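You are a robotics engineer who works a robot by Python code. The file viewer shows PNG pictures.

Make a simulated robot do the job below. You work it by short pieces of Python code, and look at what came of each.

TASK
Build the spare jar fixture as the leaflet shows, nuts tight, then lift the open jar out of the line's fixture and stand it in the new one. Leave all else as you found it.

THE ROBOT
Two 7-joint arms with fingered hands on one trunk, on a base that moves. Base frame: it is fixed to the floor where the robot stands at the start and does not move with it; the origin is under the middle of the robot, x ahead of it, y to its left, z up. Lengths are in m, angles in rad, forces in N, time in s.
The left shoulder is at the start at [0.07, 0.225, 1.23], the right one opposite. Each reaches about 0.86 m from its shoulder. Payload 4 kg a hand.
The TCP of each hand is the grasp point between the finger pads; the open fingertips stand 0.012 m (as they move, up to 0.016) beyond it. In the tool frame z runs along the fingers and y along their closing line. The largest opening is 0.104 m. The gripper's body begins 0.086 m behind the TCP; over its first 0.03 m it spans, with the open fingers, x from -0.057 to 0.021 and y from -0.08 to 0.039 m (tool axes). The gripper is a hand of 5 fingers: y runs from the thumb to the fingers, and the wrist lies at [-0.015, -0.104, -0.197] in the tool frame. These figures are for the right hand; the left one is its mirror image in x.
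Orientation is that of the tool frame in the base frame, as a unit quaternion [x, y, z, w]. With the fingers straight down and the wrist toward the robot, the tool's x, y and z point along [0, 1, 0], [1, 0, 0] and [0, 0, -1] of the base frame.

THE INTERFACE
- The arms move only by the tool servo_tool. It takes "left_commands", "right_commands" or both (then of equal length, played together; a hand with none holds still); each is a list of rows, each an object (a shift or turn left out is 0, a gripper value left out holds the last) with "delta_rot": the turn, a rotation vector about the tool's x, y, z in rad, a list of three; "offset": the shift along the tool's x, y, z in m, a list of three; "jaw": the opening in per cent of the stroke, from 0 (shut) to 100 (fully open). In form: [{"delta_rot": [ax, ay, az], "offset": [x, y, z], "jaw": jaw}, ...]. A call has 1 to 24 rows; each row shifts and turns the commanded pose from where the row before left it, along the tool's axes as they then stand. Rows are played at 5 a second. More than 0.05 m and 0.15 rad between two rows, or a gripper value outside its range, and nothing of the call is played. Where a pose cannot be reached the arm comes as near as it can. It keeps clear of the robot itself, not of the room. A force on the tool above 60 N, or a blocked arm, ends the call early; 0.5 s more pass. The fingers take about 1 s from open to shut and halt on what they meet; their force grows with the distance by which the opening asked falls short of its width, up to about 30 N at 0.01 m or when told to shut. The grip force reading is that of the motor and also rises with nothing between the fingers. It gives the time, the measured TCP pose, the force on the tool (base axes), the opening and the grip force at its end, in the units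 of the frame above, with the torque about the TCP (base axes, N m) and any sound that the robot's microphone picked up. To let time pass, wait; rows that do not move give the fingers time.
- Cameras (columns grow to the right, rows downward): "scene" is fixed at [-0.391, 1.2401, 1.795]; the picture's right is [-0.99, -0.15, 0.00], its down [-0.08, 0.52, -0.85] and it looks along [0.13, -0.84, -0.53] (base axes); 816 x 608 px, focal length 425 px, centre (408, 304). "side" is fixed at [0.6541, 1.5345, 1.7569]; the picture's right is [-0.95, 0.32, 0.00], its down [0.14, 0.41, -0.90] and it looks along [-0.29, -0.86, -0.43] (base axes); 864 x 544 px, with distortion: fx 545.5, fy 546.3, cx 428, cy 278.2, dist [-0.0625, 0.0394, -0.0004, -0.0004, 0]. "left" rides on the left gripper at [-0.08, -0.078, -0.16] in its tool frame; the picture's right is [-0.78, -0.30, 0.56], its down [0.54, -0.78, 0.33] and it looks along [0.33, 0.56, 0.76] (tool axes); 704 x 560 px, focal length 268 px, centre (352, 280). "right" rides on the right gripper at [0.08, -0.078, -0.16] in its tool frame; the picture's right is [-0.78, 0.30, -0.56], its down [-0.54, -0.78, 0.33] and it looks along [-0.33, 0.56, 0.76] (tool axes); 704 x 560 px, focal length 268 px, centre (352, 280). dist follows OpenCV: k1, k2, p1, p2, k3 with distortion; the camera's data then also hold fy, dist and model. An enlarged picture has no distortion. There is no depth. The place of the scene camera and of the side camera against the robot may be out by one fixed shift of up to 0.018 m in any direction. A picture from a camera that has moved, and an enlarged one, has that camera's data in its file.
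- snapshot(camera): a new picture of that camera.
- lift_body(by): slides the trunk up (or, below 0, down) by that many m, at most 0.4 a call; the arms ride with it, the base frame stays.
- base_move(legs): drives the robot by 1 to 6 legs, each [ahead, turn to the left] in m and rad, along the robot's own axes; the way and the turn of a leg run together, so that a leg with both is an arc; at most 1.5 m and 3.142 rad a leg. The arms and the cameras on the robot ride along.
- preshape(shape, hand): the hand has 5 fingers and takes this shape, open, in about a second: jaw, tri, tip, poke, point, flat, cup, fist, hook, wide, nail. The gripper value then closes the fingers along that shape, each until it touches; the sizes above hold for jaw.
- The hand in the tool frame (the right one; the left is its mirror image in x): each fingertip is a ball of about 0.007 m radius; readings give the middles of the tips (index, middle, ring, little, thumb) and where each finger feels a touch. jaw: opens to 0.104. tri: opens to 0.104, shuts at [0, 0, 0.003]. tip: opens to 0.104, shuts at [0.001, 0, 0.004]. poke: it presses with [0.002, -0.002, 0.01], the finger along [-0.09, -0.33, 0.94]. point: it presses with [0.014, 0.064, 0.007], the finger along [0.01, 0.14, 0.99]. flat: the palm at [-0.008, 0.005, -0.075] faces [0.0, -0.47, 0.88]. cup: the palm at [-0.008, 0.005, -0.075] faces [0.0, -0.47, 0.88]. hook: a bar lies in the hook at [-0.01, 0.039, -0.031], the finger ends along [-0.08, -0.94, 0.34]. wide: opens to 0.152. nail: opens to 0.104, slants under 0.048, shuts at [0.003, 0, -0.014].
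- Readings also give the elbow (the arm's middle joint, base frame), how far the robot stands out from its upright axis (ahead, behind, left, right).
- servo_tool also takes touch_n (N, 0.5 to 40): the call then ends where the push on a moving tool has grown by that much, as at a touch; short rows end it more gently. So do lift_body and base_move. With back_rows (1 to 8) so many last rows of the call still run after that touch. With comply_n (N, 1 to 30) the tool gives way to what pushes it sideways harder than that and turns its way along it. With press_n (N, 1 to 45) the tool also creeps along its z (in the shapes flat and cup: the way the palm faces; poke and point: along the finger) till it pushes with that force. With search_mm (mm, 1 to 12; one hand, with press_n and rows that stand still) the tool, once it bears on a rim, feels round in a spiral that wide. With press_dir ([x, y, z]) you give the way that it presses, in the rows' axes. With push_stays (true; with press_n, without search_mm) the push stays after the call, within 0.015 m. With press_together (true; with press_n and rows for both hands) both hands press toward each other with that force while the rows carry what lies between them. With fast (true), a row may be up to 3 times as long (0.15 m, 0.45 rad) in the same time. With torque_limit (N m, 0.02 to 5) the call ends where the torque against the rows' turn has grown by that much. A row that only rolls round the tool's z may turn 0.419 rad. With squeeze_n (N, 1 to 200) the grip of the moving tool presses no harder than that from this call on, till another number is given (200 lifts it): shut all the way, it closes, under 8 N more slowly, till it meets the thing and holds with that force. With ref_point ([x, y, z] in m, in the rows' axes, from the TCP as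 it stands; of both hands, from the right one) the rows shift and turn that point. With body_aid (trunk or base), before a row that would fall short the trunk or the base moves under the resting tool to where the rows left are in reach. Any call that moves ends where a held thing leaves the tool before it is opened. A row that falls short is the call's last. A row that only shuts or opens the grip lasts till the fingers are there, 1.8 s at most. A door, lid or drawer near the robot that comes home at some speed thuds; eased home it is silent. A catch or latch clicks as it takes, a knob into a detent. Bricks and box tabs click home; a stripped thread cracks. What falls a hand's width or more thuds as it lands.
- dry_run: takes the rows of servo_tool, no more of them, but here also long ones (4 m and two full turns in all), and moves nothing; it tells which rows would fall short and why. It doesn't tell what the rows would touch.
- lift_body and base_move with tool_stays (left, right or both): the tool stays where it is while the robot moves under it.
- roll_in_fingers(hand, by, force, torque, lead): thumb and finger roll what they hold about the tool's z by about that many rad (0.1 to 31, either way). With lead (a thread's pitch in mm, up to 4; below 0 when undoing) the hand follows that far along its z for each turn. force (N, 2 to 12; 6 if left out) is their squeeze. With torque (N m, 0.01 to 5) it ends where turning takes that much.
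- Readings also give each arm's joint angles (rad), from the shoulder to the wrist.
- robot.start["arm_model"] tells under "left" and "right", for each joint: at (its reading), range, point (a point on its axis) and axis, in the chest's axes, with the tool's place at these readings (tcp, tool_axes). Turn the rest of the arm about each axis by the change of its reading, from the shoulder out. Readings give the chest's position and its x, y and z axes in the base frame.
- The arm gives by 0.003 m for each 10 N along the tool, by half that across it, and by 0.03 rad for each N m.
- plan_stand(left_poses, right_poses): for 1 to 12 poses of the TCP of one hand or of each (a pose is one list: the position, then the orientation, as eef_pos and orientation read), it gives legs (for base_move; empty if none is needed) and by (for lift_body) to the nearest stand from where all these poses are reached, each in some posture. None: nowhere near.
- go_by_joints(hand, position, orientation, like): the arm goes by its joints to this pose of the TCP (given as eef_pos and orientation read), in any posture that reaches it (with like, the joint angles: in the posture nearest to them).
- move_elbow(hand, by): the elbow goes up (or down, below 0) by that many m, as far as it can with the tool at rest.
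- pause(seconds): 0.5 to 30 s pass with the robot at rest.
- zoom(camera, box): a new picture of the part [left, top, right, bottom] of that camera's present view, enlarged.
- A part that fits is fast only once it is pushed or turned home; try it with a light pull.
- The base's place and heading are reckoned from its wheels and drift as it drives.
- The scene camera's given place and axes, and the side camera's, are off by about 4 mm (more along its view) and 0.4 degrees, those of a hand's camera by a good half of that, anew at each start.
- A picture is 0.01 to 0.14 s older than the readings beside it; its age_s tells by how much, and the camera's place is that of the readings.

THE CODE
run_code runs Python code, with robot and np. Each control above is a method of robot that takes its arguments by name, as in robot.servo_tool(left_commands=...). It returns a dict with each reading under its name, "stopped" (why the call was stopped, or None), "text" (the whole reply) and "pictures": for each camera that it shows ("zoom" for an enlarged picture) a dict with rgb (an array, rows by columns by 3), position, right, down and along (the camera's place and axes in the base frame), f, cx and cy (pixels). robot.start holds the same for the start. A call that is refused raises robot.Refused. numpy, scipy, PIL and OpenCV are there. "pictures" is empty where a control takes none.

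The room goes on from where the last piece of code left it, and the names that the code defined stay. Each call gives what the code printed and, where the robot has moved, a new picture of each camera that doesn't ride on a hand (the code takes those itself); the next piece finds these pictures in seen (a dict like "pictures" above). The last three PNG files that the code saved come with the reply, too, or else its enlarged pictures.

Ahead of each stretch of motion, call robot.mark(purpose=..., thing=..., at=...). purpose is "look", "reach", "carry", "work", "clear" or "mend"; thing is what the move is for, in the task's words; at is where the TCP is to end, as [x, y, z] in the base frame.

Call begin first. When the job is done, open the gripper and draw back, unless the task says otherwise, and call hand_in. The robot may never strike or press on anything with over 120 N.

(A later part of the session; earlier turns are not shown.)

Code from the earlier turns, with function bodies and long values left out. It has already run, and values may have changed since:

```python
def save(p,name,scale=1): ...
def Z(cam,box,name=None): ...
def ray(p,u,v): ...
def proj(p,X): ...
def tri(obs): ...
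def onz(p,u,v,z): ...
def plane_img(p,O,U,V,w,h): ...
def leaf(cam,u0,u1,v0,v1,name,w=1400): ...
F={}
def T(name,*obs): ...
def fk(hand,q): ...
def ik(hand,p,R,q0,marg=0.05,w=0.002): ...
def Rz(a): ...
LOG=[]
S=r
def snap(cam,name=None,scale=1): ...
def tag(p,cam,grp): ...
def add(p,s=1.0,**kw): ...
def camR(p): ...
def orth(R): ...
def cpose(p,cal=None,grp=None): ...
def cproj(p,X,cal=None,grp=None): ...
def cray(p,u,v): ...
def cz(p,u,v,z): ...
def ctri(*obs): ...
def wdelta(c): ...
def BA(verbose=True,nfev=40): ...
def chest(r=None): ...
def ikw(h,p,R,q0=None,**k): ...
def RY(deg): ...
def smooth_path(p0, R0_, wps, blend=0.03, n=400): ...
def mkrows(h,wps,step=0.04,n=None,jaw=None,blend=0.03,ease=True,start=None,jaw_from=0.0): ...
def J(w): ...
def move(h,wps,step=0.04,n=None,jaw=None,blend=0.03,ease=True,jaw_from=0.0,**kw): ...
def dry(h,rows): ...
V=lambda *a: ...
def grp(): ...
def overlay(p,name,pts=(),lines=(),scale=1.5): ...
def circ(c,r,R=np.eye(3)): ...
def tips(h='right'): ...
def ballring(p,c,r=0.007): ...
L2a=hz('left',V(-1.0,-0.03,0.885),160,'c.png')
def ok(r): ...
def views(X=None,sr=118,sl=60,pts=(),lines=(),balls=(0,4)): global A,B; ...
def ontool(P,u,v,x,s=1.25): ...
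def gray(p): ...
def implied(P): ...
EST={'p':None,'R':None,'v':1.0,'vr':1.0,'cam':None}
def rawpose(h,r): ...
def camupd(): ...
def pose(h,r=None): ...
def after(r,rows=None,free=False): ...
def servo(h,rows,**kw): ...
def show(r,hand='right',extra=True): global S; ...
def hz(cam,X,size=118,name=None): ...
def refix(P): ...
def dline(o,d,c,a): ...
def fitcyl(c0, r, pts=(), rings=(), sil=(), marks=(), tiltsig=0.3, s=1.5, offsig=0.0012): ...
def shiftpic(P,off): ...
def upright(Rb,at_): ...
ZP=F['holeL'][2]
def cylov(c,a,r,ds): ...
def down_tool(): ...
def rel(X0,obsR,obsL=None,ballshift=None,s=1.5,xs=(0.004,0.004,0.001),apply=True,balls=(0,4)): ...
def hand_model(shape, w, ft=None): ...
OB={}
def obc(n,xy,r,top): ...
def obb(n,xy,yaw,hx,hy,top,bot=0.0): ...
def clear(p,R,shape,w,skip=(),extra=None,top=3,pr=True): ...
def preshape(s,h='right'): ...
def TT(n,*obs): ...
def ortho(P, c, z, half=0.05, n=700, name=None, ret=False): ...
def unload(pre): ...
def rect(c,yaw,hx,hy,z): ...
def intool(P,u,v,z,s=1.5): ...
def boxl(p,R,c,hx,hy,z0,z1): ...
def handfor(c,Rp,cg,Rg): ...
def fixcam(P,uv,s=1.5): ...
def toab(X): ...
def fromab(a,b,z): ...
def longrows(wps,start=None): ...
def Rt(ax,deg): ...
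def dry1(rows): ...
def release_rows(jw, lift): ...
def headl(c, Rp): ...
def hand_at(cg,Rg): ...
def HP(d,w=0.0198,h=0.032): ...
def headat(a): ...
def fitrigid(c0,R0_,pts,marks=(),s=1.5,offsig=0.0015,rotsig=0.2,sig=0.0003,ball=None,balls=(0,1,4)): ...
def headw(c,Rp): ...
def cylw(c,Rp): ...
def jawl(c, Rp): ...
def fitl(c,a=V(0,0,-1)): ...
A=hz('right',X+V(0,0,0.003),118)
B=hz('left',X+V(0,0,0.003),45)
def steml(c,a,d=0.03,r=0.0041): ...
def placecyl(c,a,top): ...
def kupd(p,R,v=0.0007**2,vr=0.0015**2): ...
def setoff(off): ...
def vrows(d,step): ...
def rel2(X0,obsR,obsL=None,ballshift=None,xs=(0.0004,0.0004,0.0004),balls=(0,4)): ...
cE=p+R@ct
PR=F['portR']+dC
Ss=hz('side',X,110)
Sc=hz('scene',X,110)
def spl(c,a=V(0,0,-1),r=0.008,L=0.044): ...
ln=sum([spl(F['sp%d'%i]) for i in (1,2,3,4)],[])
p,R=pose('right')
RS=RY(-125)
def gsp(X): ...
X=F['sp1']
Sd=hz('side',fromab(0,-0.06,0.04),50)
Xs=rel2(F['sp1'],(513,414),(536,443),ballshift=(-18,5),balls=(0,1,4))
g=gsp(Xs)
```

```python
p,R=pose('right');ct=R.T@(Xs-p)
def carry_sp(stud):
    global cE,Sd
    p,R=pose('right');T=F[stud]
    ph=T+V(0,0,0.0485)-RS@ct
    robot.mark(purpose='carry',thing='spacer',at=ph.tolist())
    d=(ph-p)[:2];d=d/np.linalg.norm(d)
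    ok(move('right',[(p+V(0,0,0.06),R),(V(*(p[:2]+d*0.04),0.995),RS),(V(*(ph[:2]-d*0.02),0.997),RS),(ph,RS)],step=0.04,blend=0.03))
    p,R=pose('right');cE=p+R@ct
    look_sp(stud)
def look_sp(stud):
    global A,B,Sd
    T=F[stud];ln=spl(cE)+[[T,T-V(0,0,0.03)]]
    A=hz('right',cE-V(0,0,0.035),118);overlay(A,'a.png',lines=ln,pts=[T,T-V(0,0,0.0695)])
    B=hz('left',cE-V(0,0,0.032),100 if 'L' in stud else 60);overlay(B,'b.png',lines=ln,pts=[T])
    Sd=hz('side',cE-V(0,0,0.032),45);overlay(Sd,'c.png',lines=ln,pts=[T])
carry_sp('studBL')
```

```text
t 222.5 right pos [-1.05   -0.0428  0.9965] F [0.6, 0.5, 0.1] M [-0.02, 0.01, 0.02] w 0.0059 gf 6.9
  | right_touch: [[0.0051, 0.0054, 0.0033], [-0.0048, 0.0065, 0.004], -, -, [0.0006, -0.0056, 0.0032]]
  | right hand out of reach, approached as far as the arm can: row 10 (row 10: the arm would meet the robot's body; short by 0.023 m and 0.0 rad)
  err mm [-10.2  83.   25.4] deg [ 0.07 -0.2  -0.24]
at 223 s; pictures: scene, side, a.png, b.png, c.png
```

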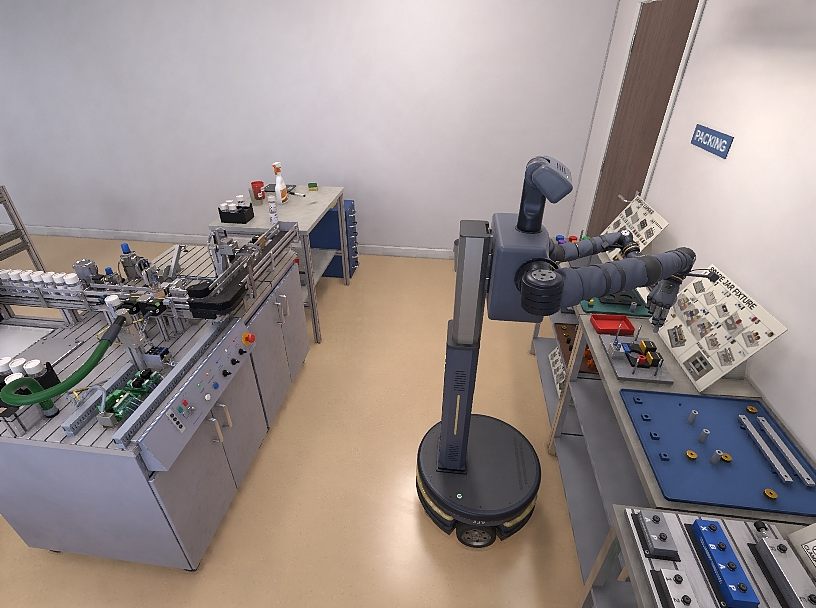

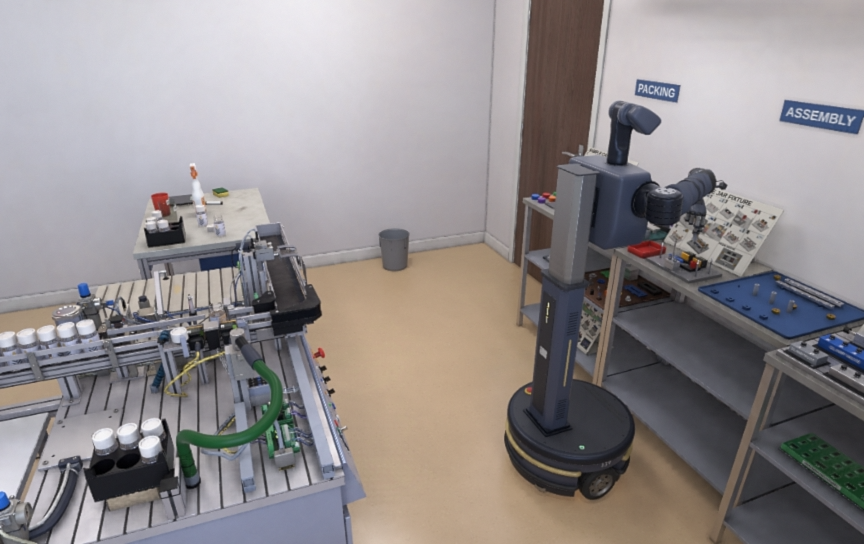

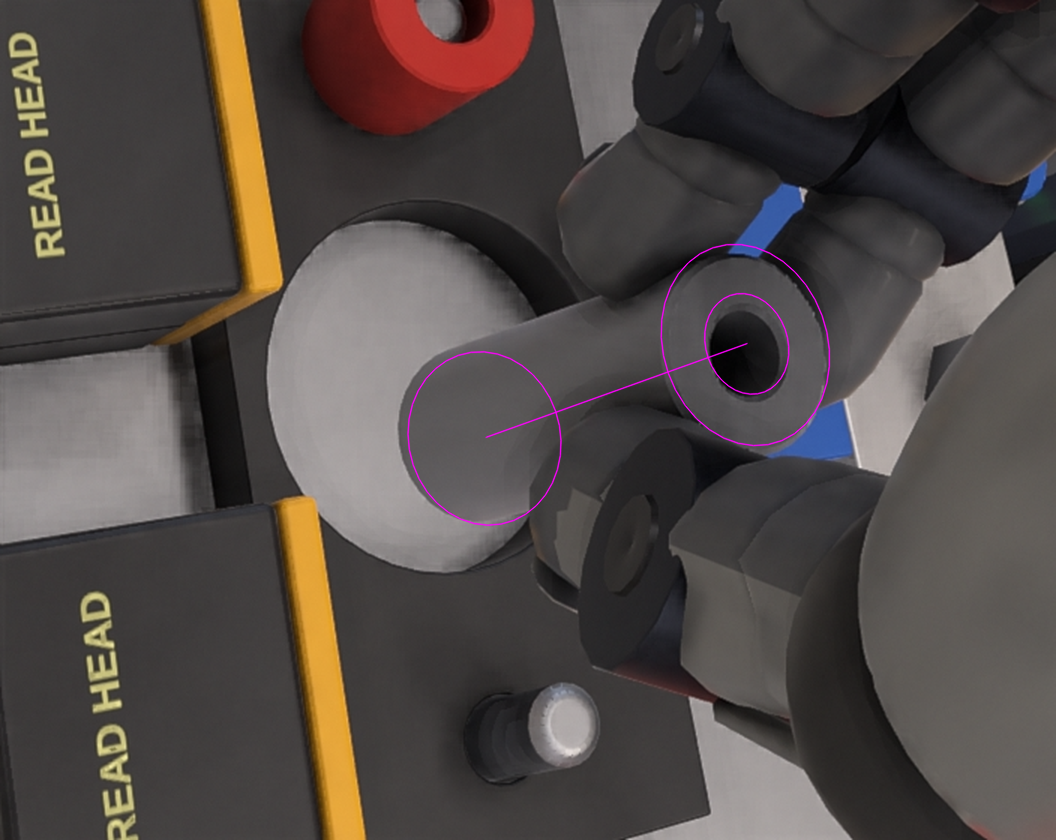

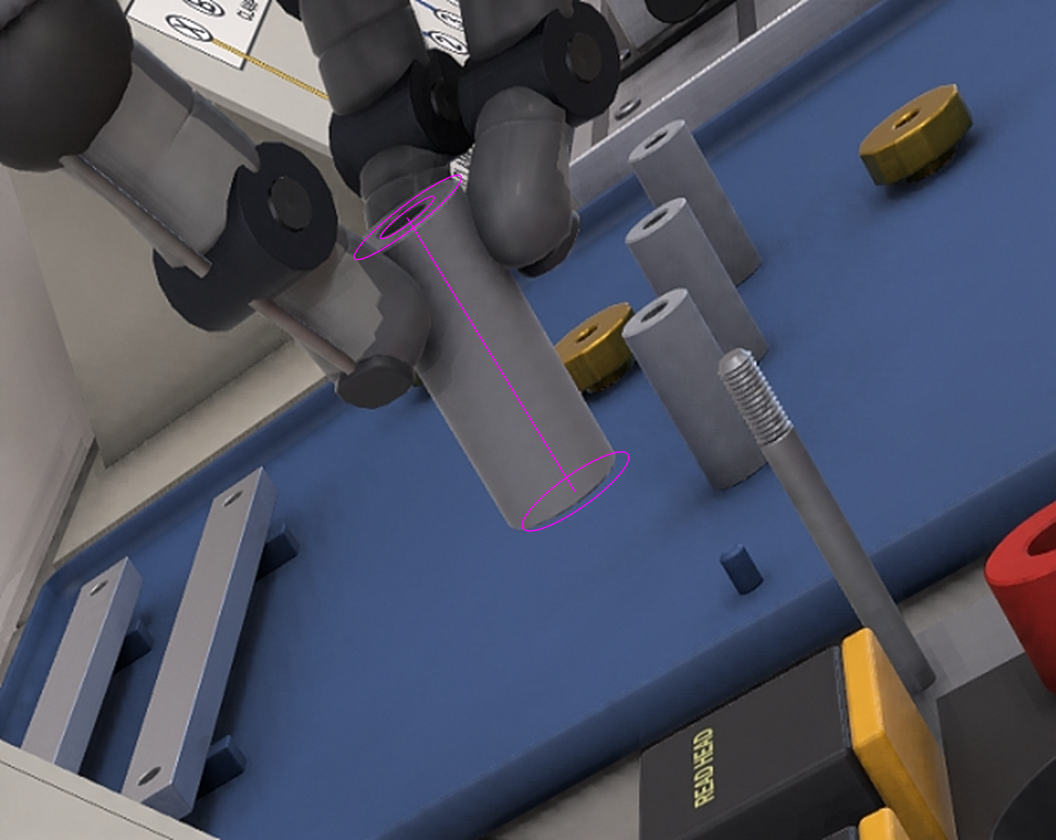

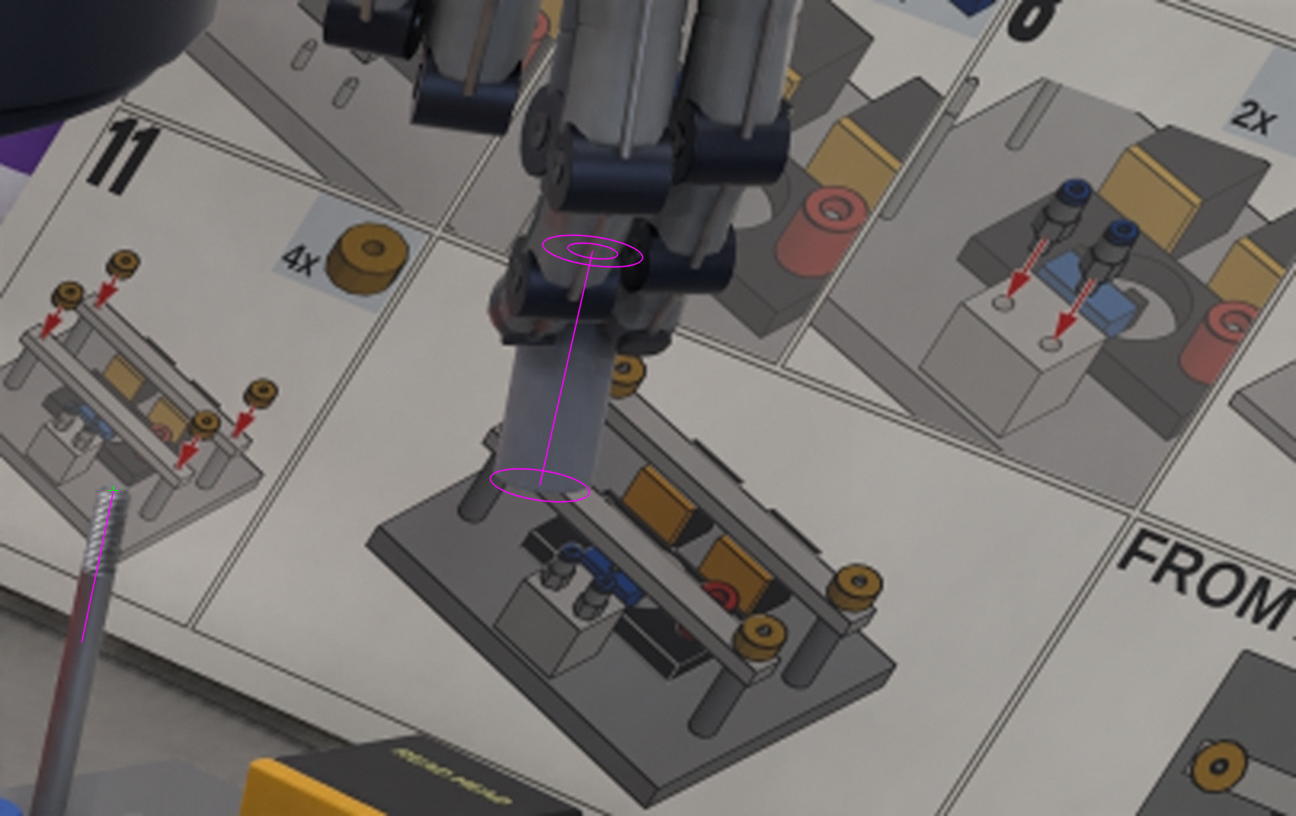

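```python
print(S['right_joint angles'],S['right_elbow'],S['left_elbow'],L2a['position'])
p,R=pose('right')
for st in ['studBL','studFL']:
  for yw in [-160,-100,-80,-60,-40,-20,0,20]:
    T=F[st];print(st,yw,end='')
    dry1(longrows([(V(p[0],p[1]-0.01,0.997),RY((yw-125)/2)),(V(T[0],T[1]+0.02,0.997),RY(yw)),(T+V(0,0,0.045),RY(yw)),(T+V(0,0,-0.03),RY(yw))]))
```

```text
[1.646, -0.367, -2.049, 0.548, -1.154, 2.023, -0.098] [-0.8839, 0.086, 1.2438] [-0.7522, -0.4357, 1.0413] [-0.9689 -0.4518  1.0807]
studBL -160    right hand would fall short: row 1, 2, 3, 4 (row 1: the arm would meet the robot's body; short by 0.009 m and 0.297 rad; no clear posture reaches the last pose from here; it does with the base 0.1 m ahead and 0.0 to the left and t
studBL -100    right hand would fall short: row 2, 3, 4 (row 2: the arm would meet the robot's body; short by 0.049 m and 0.192 rad; no clear posture reaches the last pose from here; it does with the tool turned by [-0.524, 0.087, 0.0] rad about
studBL -80    right hand would fall short: row 2, 3, 4 (row 2: the arm would meet the robot's body; short by 0.003 m and 0.017 rad; no clear posture reaches the last pose from here; it does with the tool turned by [-0.262, -0.052, 0.0] rad abou
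studBL -60    right hand would fall short: row 4 (row 4: the arm would meet the robot's body; short by 0.013 m and 0.0 rad; the last pose is in reach with the trunk moved by -0.05 m; with body_aid the robot looks for a place from which the rows
studBL -40    every row is in reach
studBL -20    every row is in reach
studBL 0    every row is in reach
studBL 20    every row is in reach
studFL -160    right hand would fall short: row 1, 2, 3, 4 (row 1: the arm would meet the robot's body; short by 0.009 m and 0.297 rad; the last pose is in reach with the trunk moved by -0.1 m; with body_aid the robot looks for a place from whic
studFL -100    right hand would fall short: row 3, 4 (row 3: the arm would meet the robot's body; short by 0.03 m and 0.0 rad; no clear posture reaches the last pose from here; it does with the tool turned by [-0.262, 0.052, 0.0] rad about the b
studFL -80    right hand would fall short: row 4 (row 4: the arm would meet the robot's body; short by 0.077 m and 0.0 rad; no clear posture reaches the last pose from here; it does with the tool turned by [-0.262, -0.052, 0.0] rad about the ba
studFL -60    every row is in reach
studFL -40    every row is in reach
studFL -20    every row is in reach
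studFL 0    every row is in reach
studFL 20    every row is in reach
at 223 s; pictures: scene, side
```

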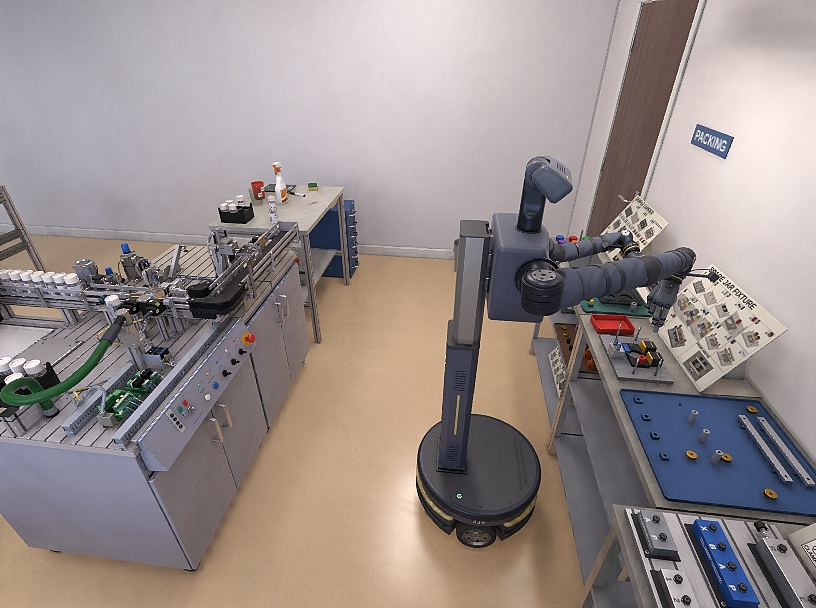

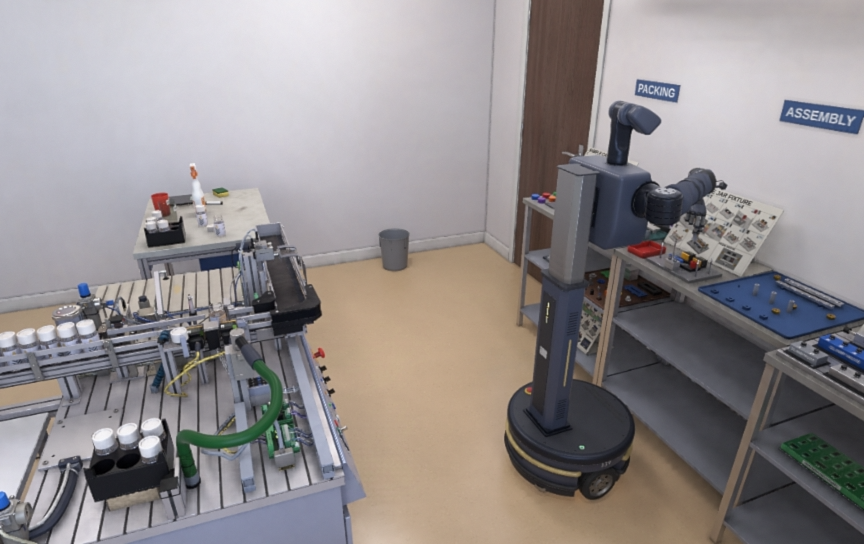

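```python
RS=RY(-15);T=F['studBL'];p,R=pose('right');ct=V(0.0008,0.0,-0.0036)
ph=T+V(0,0,0.0485)-RS@ct
wps=[(V(-1.045,-0.055,0.997),RY(-85)),(V(ph[0],ph[1]+0.01,0.995),RY(-25)),(ph,RS)]
rows=mkrows('right',wps,0.04);dry1(rows);print(len(rows))
robot.mark(purpose='carry',thing='spacer',at=ph.tolist())
ok(servo('right',rows))
p,R=pose('right');print((p-ph)*1000);cE=p+R@ct
look_sp('studBL')
```

```text
every row is in reach
18
t 226.5 right pos [-1.038  -0.125   0.9724] F [0.2, -0.3, -0.2] M [-0.01, 0.01, 0.0] w 0.0066 gf 7.3
  | right_touch: [[0.0047, 0.0063, 0.0043], [-0.0054, 0.0063, 0.0031], -, -, [0.0002, -0.0072, 0.0027]]
[ 0.8944 -0.2961  1.2111]
at 227 s; pictures: scene, side, a.png, b.png, c.png
```

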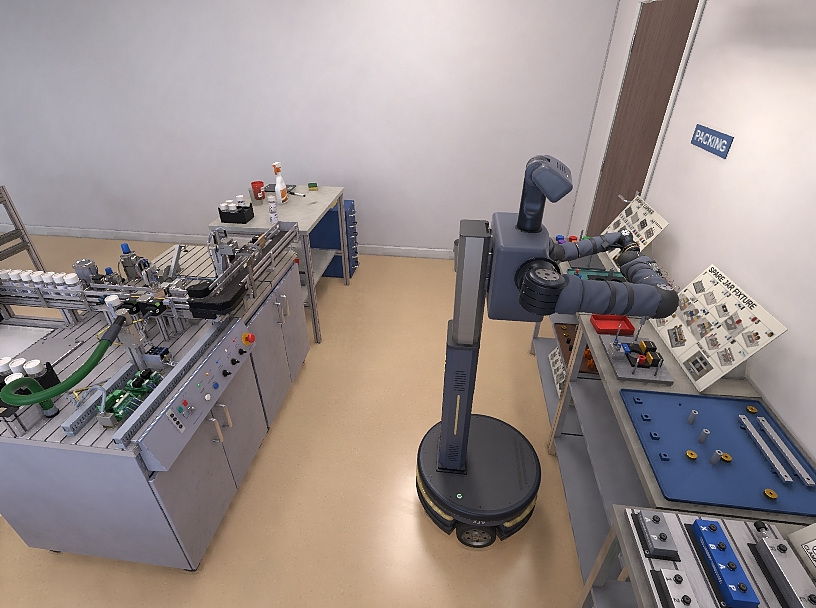

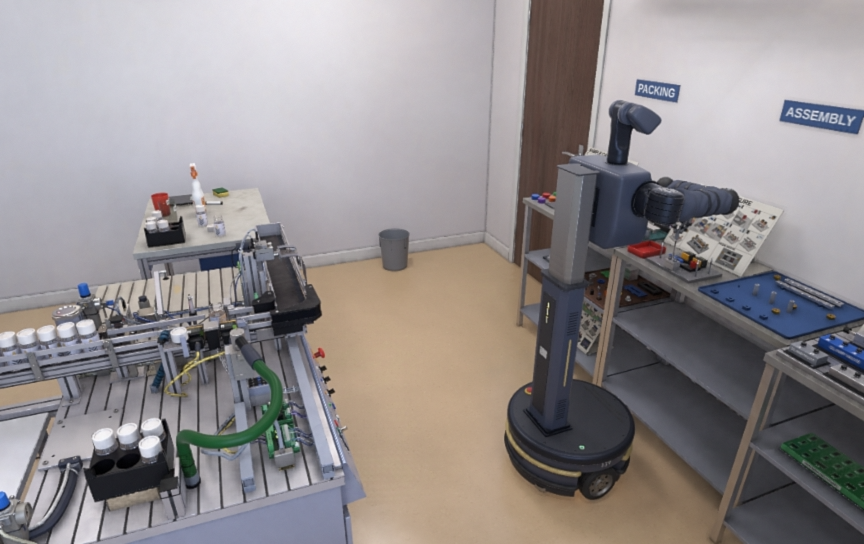

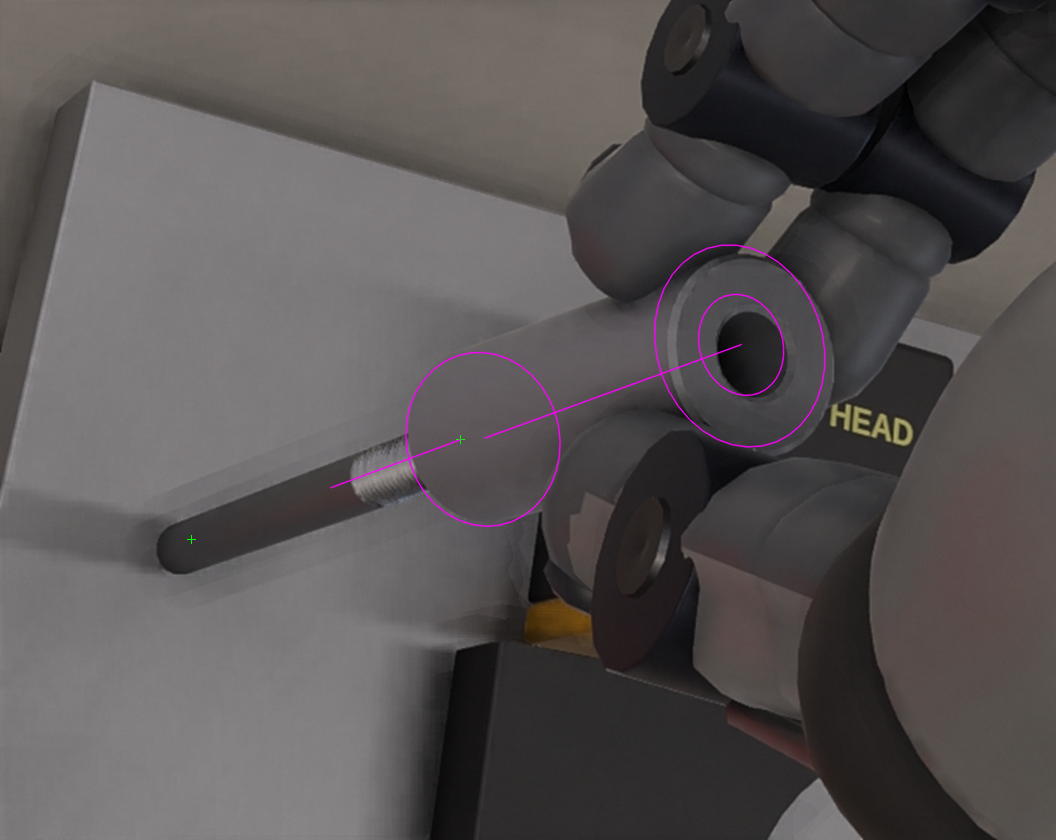

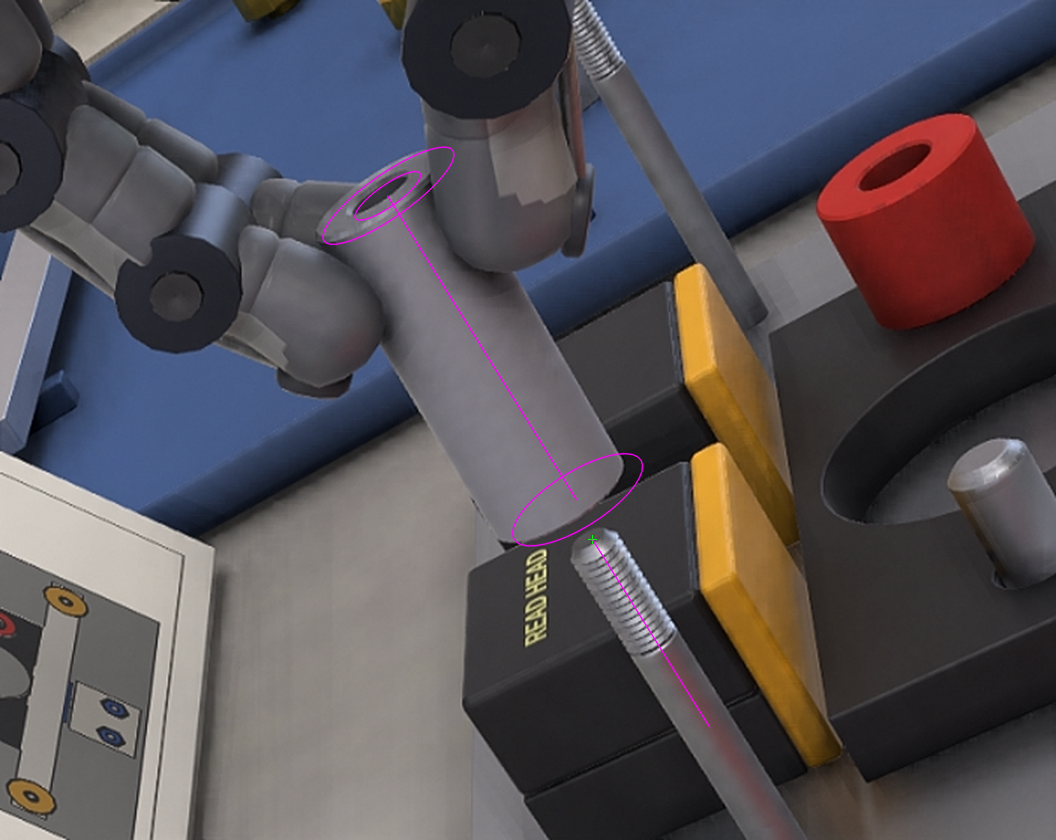

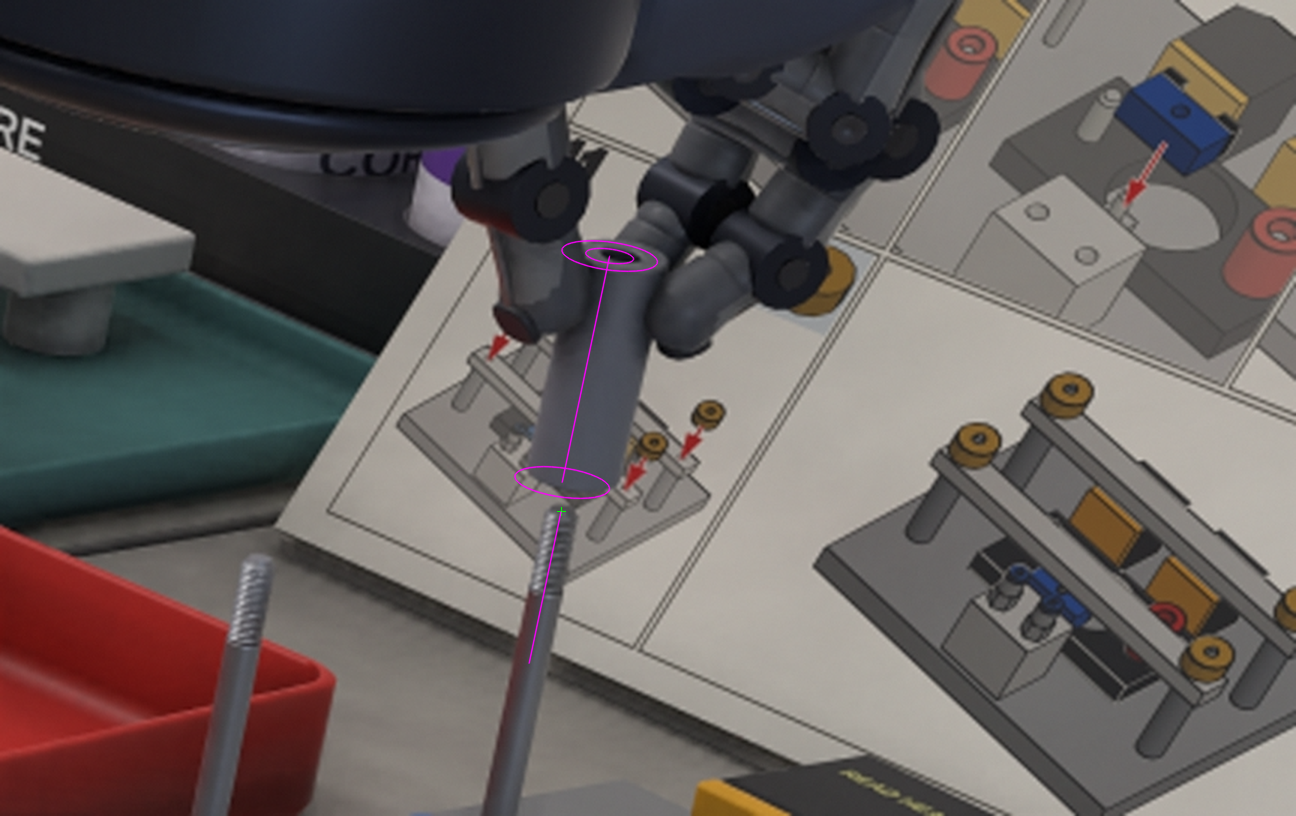

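```python
T=F['studBL'];TB=T-V(0,0,0.0695)
c,a,off=fitcyl(cE,0.008,pts=[(A,753,353,0),(B,383,196,0),(Sd,615,257,0)],rings=[(A,406,440,(0.0435,),0.008),(A,440,510,(0.0435,),0.008),(B,575,520,(0.0435,),0.008),(B,530,543,(0.0435,),0.008),(B,615,487,(0.0435,),0.008),(Sd,575,494,(0.0435,),0.008)],
 sil=[(A,480,345),(A,600,301),(B,390,357),(B,490,525),(B,520,285),(B,620,460),(Sd,552,360),(Sd,530,460),(Sd,645,360),(Sd,622,470)],marks=[(A,180,549,TB),(A,93,82,F['pl_BL'])])
print((c+a*0.044-T)*1000)
def chk_sp(T,c,a,off):
    ln=spl(c,a)+steml(T,V(0,0,-1),0.0695,0.003)+steml(T,V(0,0,-1),0.017,0.003)+steml(T,V(0,0,-1),0.0,0.002)
    overlay(A,'a.png',lines=[np.array(l)-off for l in ln]);overlay(B,'b.png',lines=ln)
chk_sp(T,c,a,off)
```

```text
top [-1.0389 -0.1244  0.976 ] axis [-0.0245 -0.013  -0.9996] tilt deg 1.59 off [-0.0023  0.0021 -0.0025] dd -0.0002 res mm [ 0.31  0.22  0.03 -0.23 -0.06 -0.04 -0.11 -0.09  0.44  0.12  0.38  0.11 -0.29 -0.1   0.08 -0.13 -0.3   0.16 -0.19  0.09  0.12 -0.15 -0.14 -0.15
 -0.13 -0.32 -0.26 -0.61 -0.27 -0.17 -0.28]
[-0.9067  0.4817  5.727 ]
at 227 s; pictures: a.png, b.png
```

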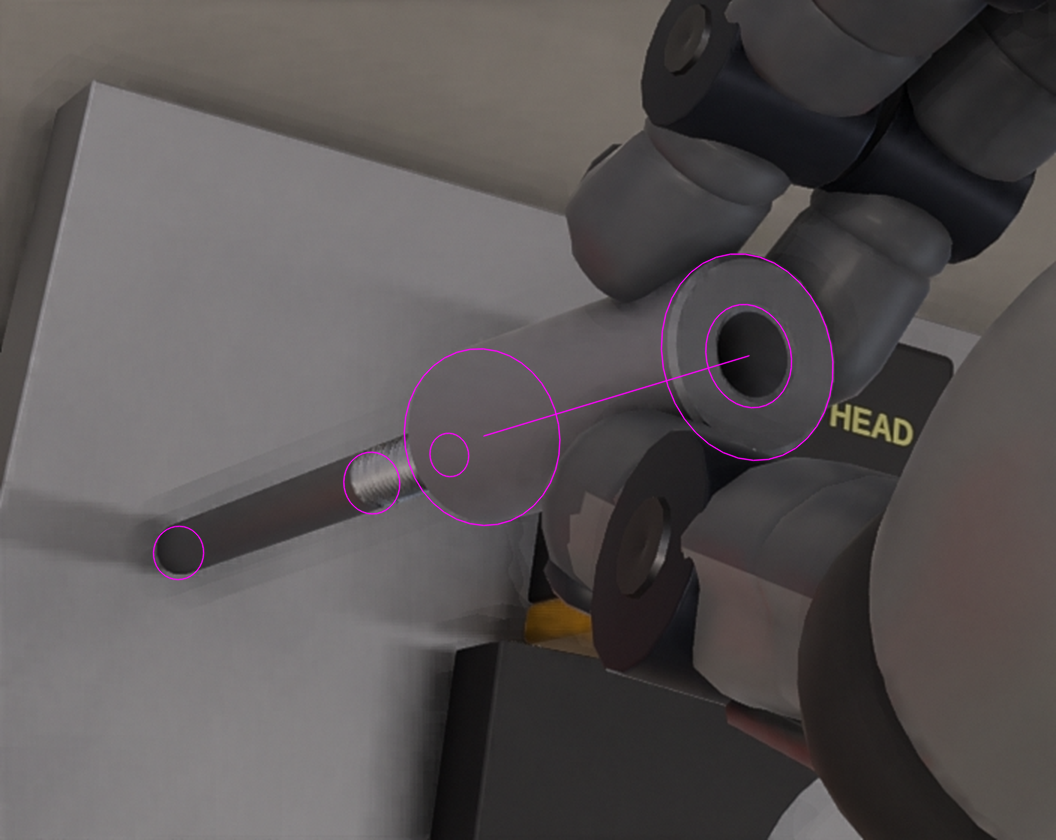

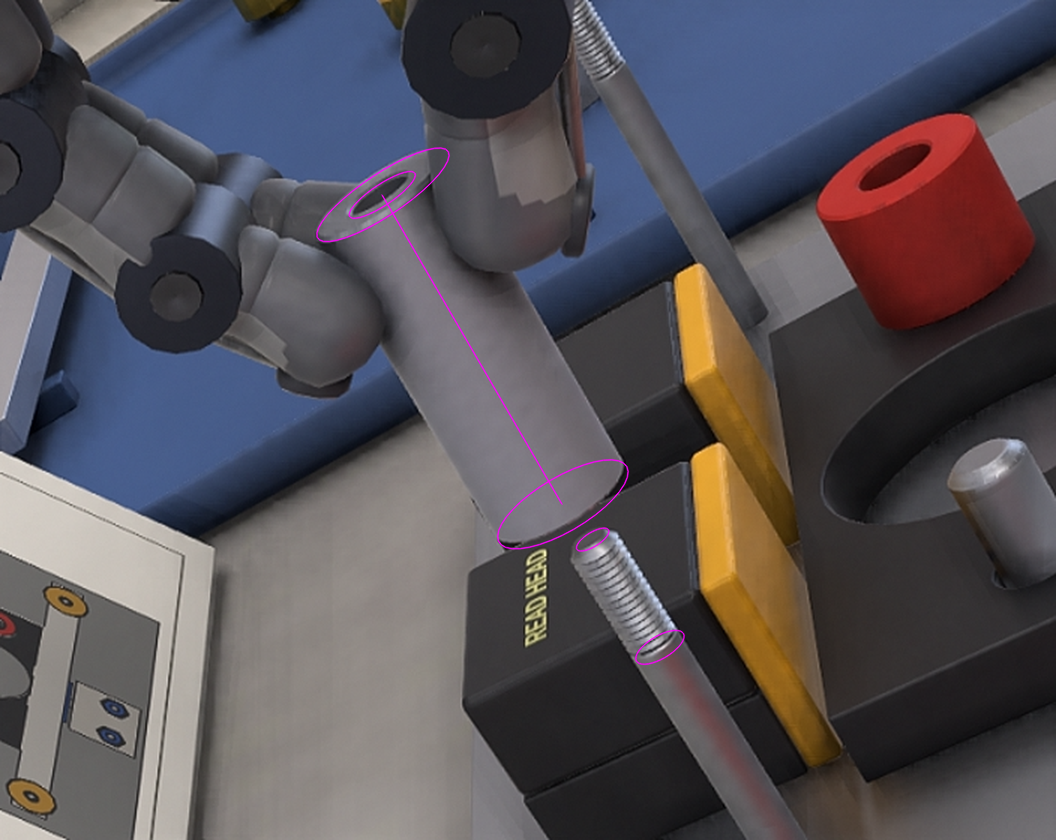

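```python
def seat_sp(T,c,a,off):
    setoff(off)
    pg,Rg=placecyl(c,a,T+V(0,0,0.044+0.002))
    robot.mark(purpose='work',thing='spacer',at=(pg-V(0,0,0.0715)).tolist())
    ok(servo('right',mkrows('right',[(pg,Rg)],n=2)))
    r=servo('right',vrows(V(0,0,-0.008),0.0027)+vrows(V(0,0,-0.067),0.005),touch_n=5)
    print('short of seat mm',round((pose('right')[0][2]-pg[2]+0.0715)*1000,1))
    return r
r=seat_sp(T,c,a,off)
cE=V(T[0],T[1],ZP+0.044)
A=hz('right',cE-V(0,0,0.01),118);overlay(A,'a.png',lines=spl(cE))
B=hz('left',cE-V(0,0,0.015),100);overlay(B,'b.png',lines=spl(cE))
```

```text
t 227.3 right pos [-1.0402 -0.124   0.966 ] F [0.3, 0.1, 0.0] M [-0.02, 0.02, -0.01] w 0.0066 gf 6.9
  | right_touch: [[0.0055, 0.006, 0.0036], [-0.0055, 0.0057, 0.0041], -, -, [0.0004, -0.0071, 0.0032]]
t 231.4 right pos [-1.04   -0.1246  0.8938] F [0.0, 0.9, 1.0] M [0.01, -0.01, 0.01] w 0.0052 gf 6.4
  | right_touch: [[0.0064, 0.0058, 0.0042], [-0.0054, 0.0055, 0.0046], -, -, [0.0014, -0.0065, 0.0032]]
  | stopped in row 17 (right hand): the force on the tool changed by as much as was asked; the commanded pose now lies on the row's line, as far along as the tool got
short of seat mm -0.9
at 231 s; pictures: scene, side, a.png, b.png
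```

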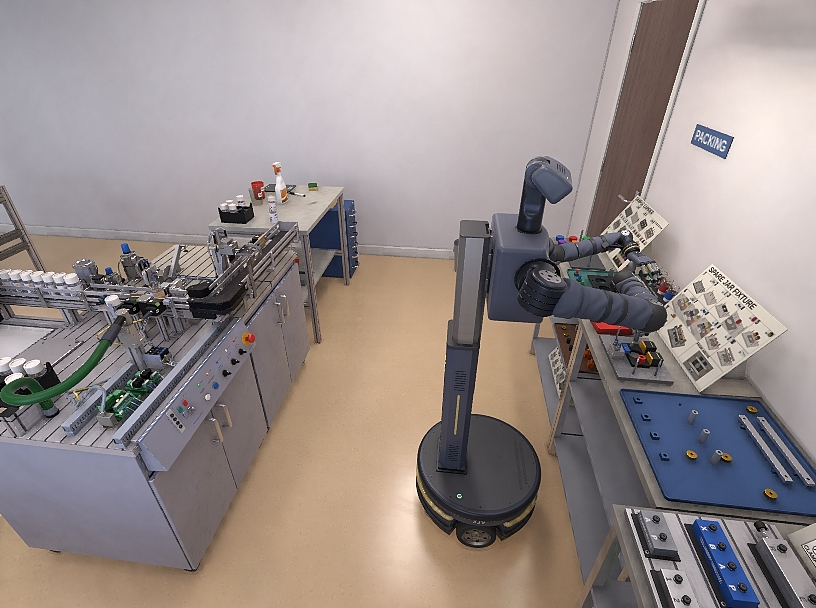

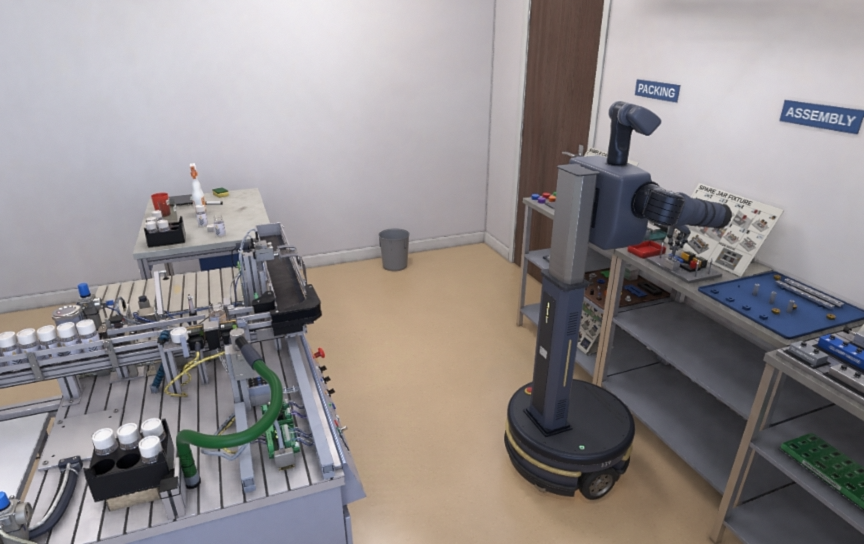

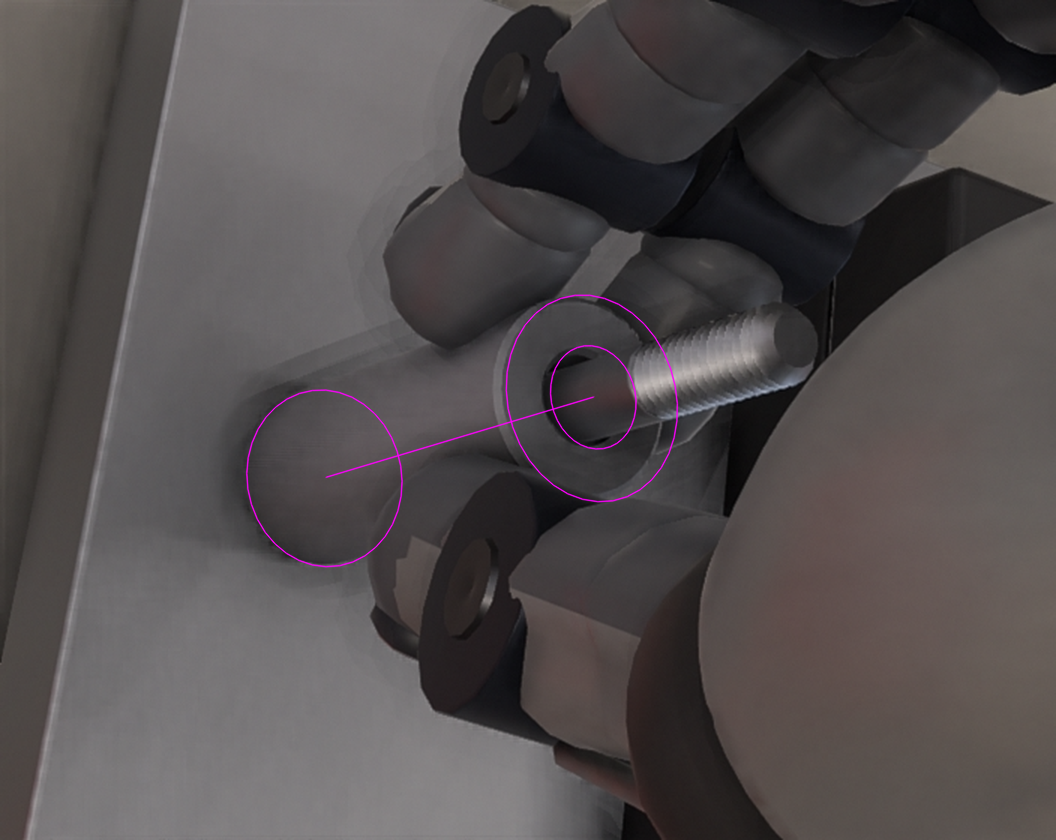

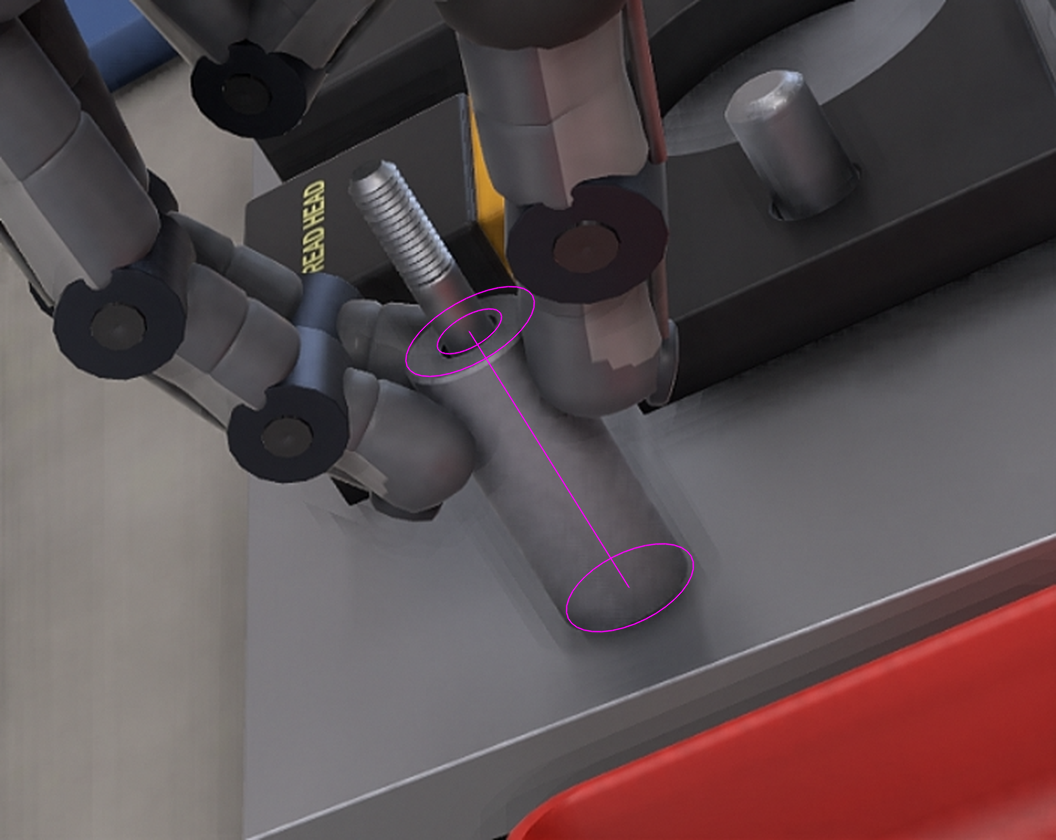

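```python
def goto_sp(name,yw):
    global RS,X,A,B
    RS=RY(yw);X=F[name];g=gsp(X);p,R=pose('right')
    robot.mark(purpose='clear',thing='spacer',at=(p+V(0,0,0.06)).tolist())
    ok(servo('right',[{'jaw':J(0.028)}]))
    p,R=pose('right');EST['bias']*=0.5
    d=(g-p)[:2];d/=np.linalg.norm(d)
    rows=mkrows('right',[(V(p[0],p[1],0.965),R),(V(*(g[:2]-d*0.015),0.965),RS),(g+V(0,0,0.045),RS),(g+V(0,0,0.019),RS)],0.04)
    t=robot.dry_run(right_commands=rows[:24])['text'].split('\n')[0];print(len(rows),t[:200])
    assert t.startswith('every')
    robot.mark(purpose='reach',thing='spacer',at=g.tolist())
    ok(servo('right',rows));print((pose('right')[0]-g)*1000)
    views(X+V(0,0,0.003),sl=45,lines=spl(X),balls=(0,1,4))
    global Sd
    Sd=hz('side',X+V(0,0,0.003),45);overlay(Sd,'c.png',lines=spl(X)+[ballring(Sd,t) for t in tips()[[0,1,4]]])
def gsp(X): return X-V(0,0,0.003)-RS@V(0.0005,0.0006,0)
goto_sp('sp2',-25)
```

```text
t 232.9 right pos [-1.0401 -0.1248  0.8937] F [0.28, 0.26, 0.55] M [0.0, 0.04, 0.02] w 0.0293 gf 0.0
15 every row is in reach
t 236.4 right pos [-1.0733  0.2582  0.9058] F [0.7, -0.3, 0.4] M [0.03, 0.02, 0.0] w 0.0293 gf 0.1
[ 1.2476 -2.3883 19.7062]
at 236 s; pictures: scene, side, a.png, b.png, c.png
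```

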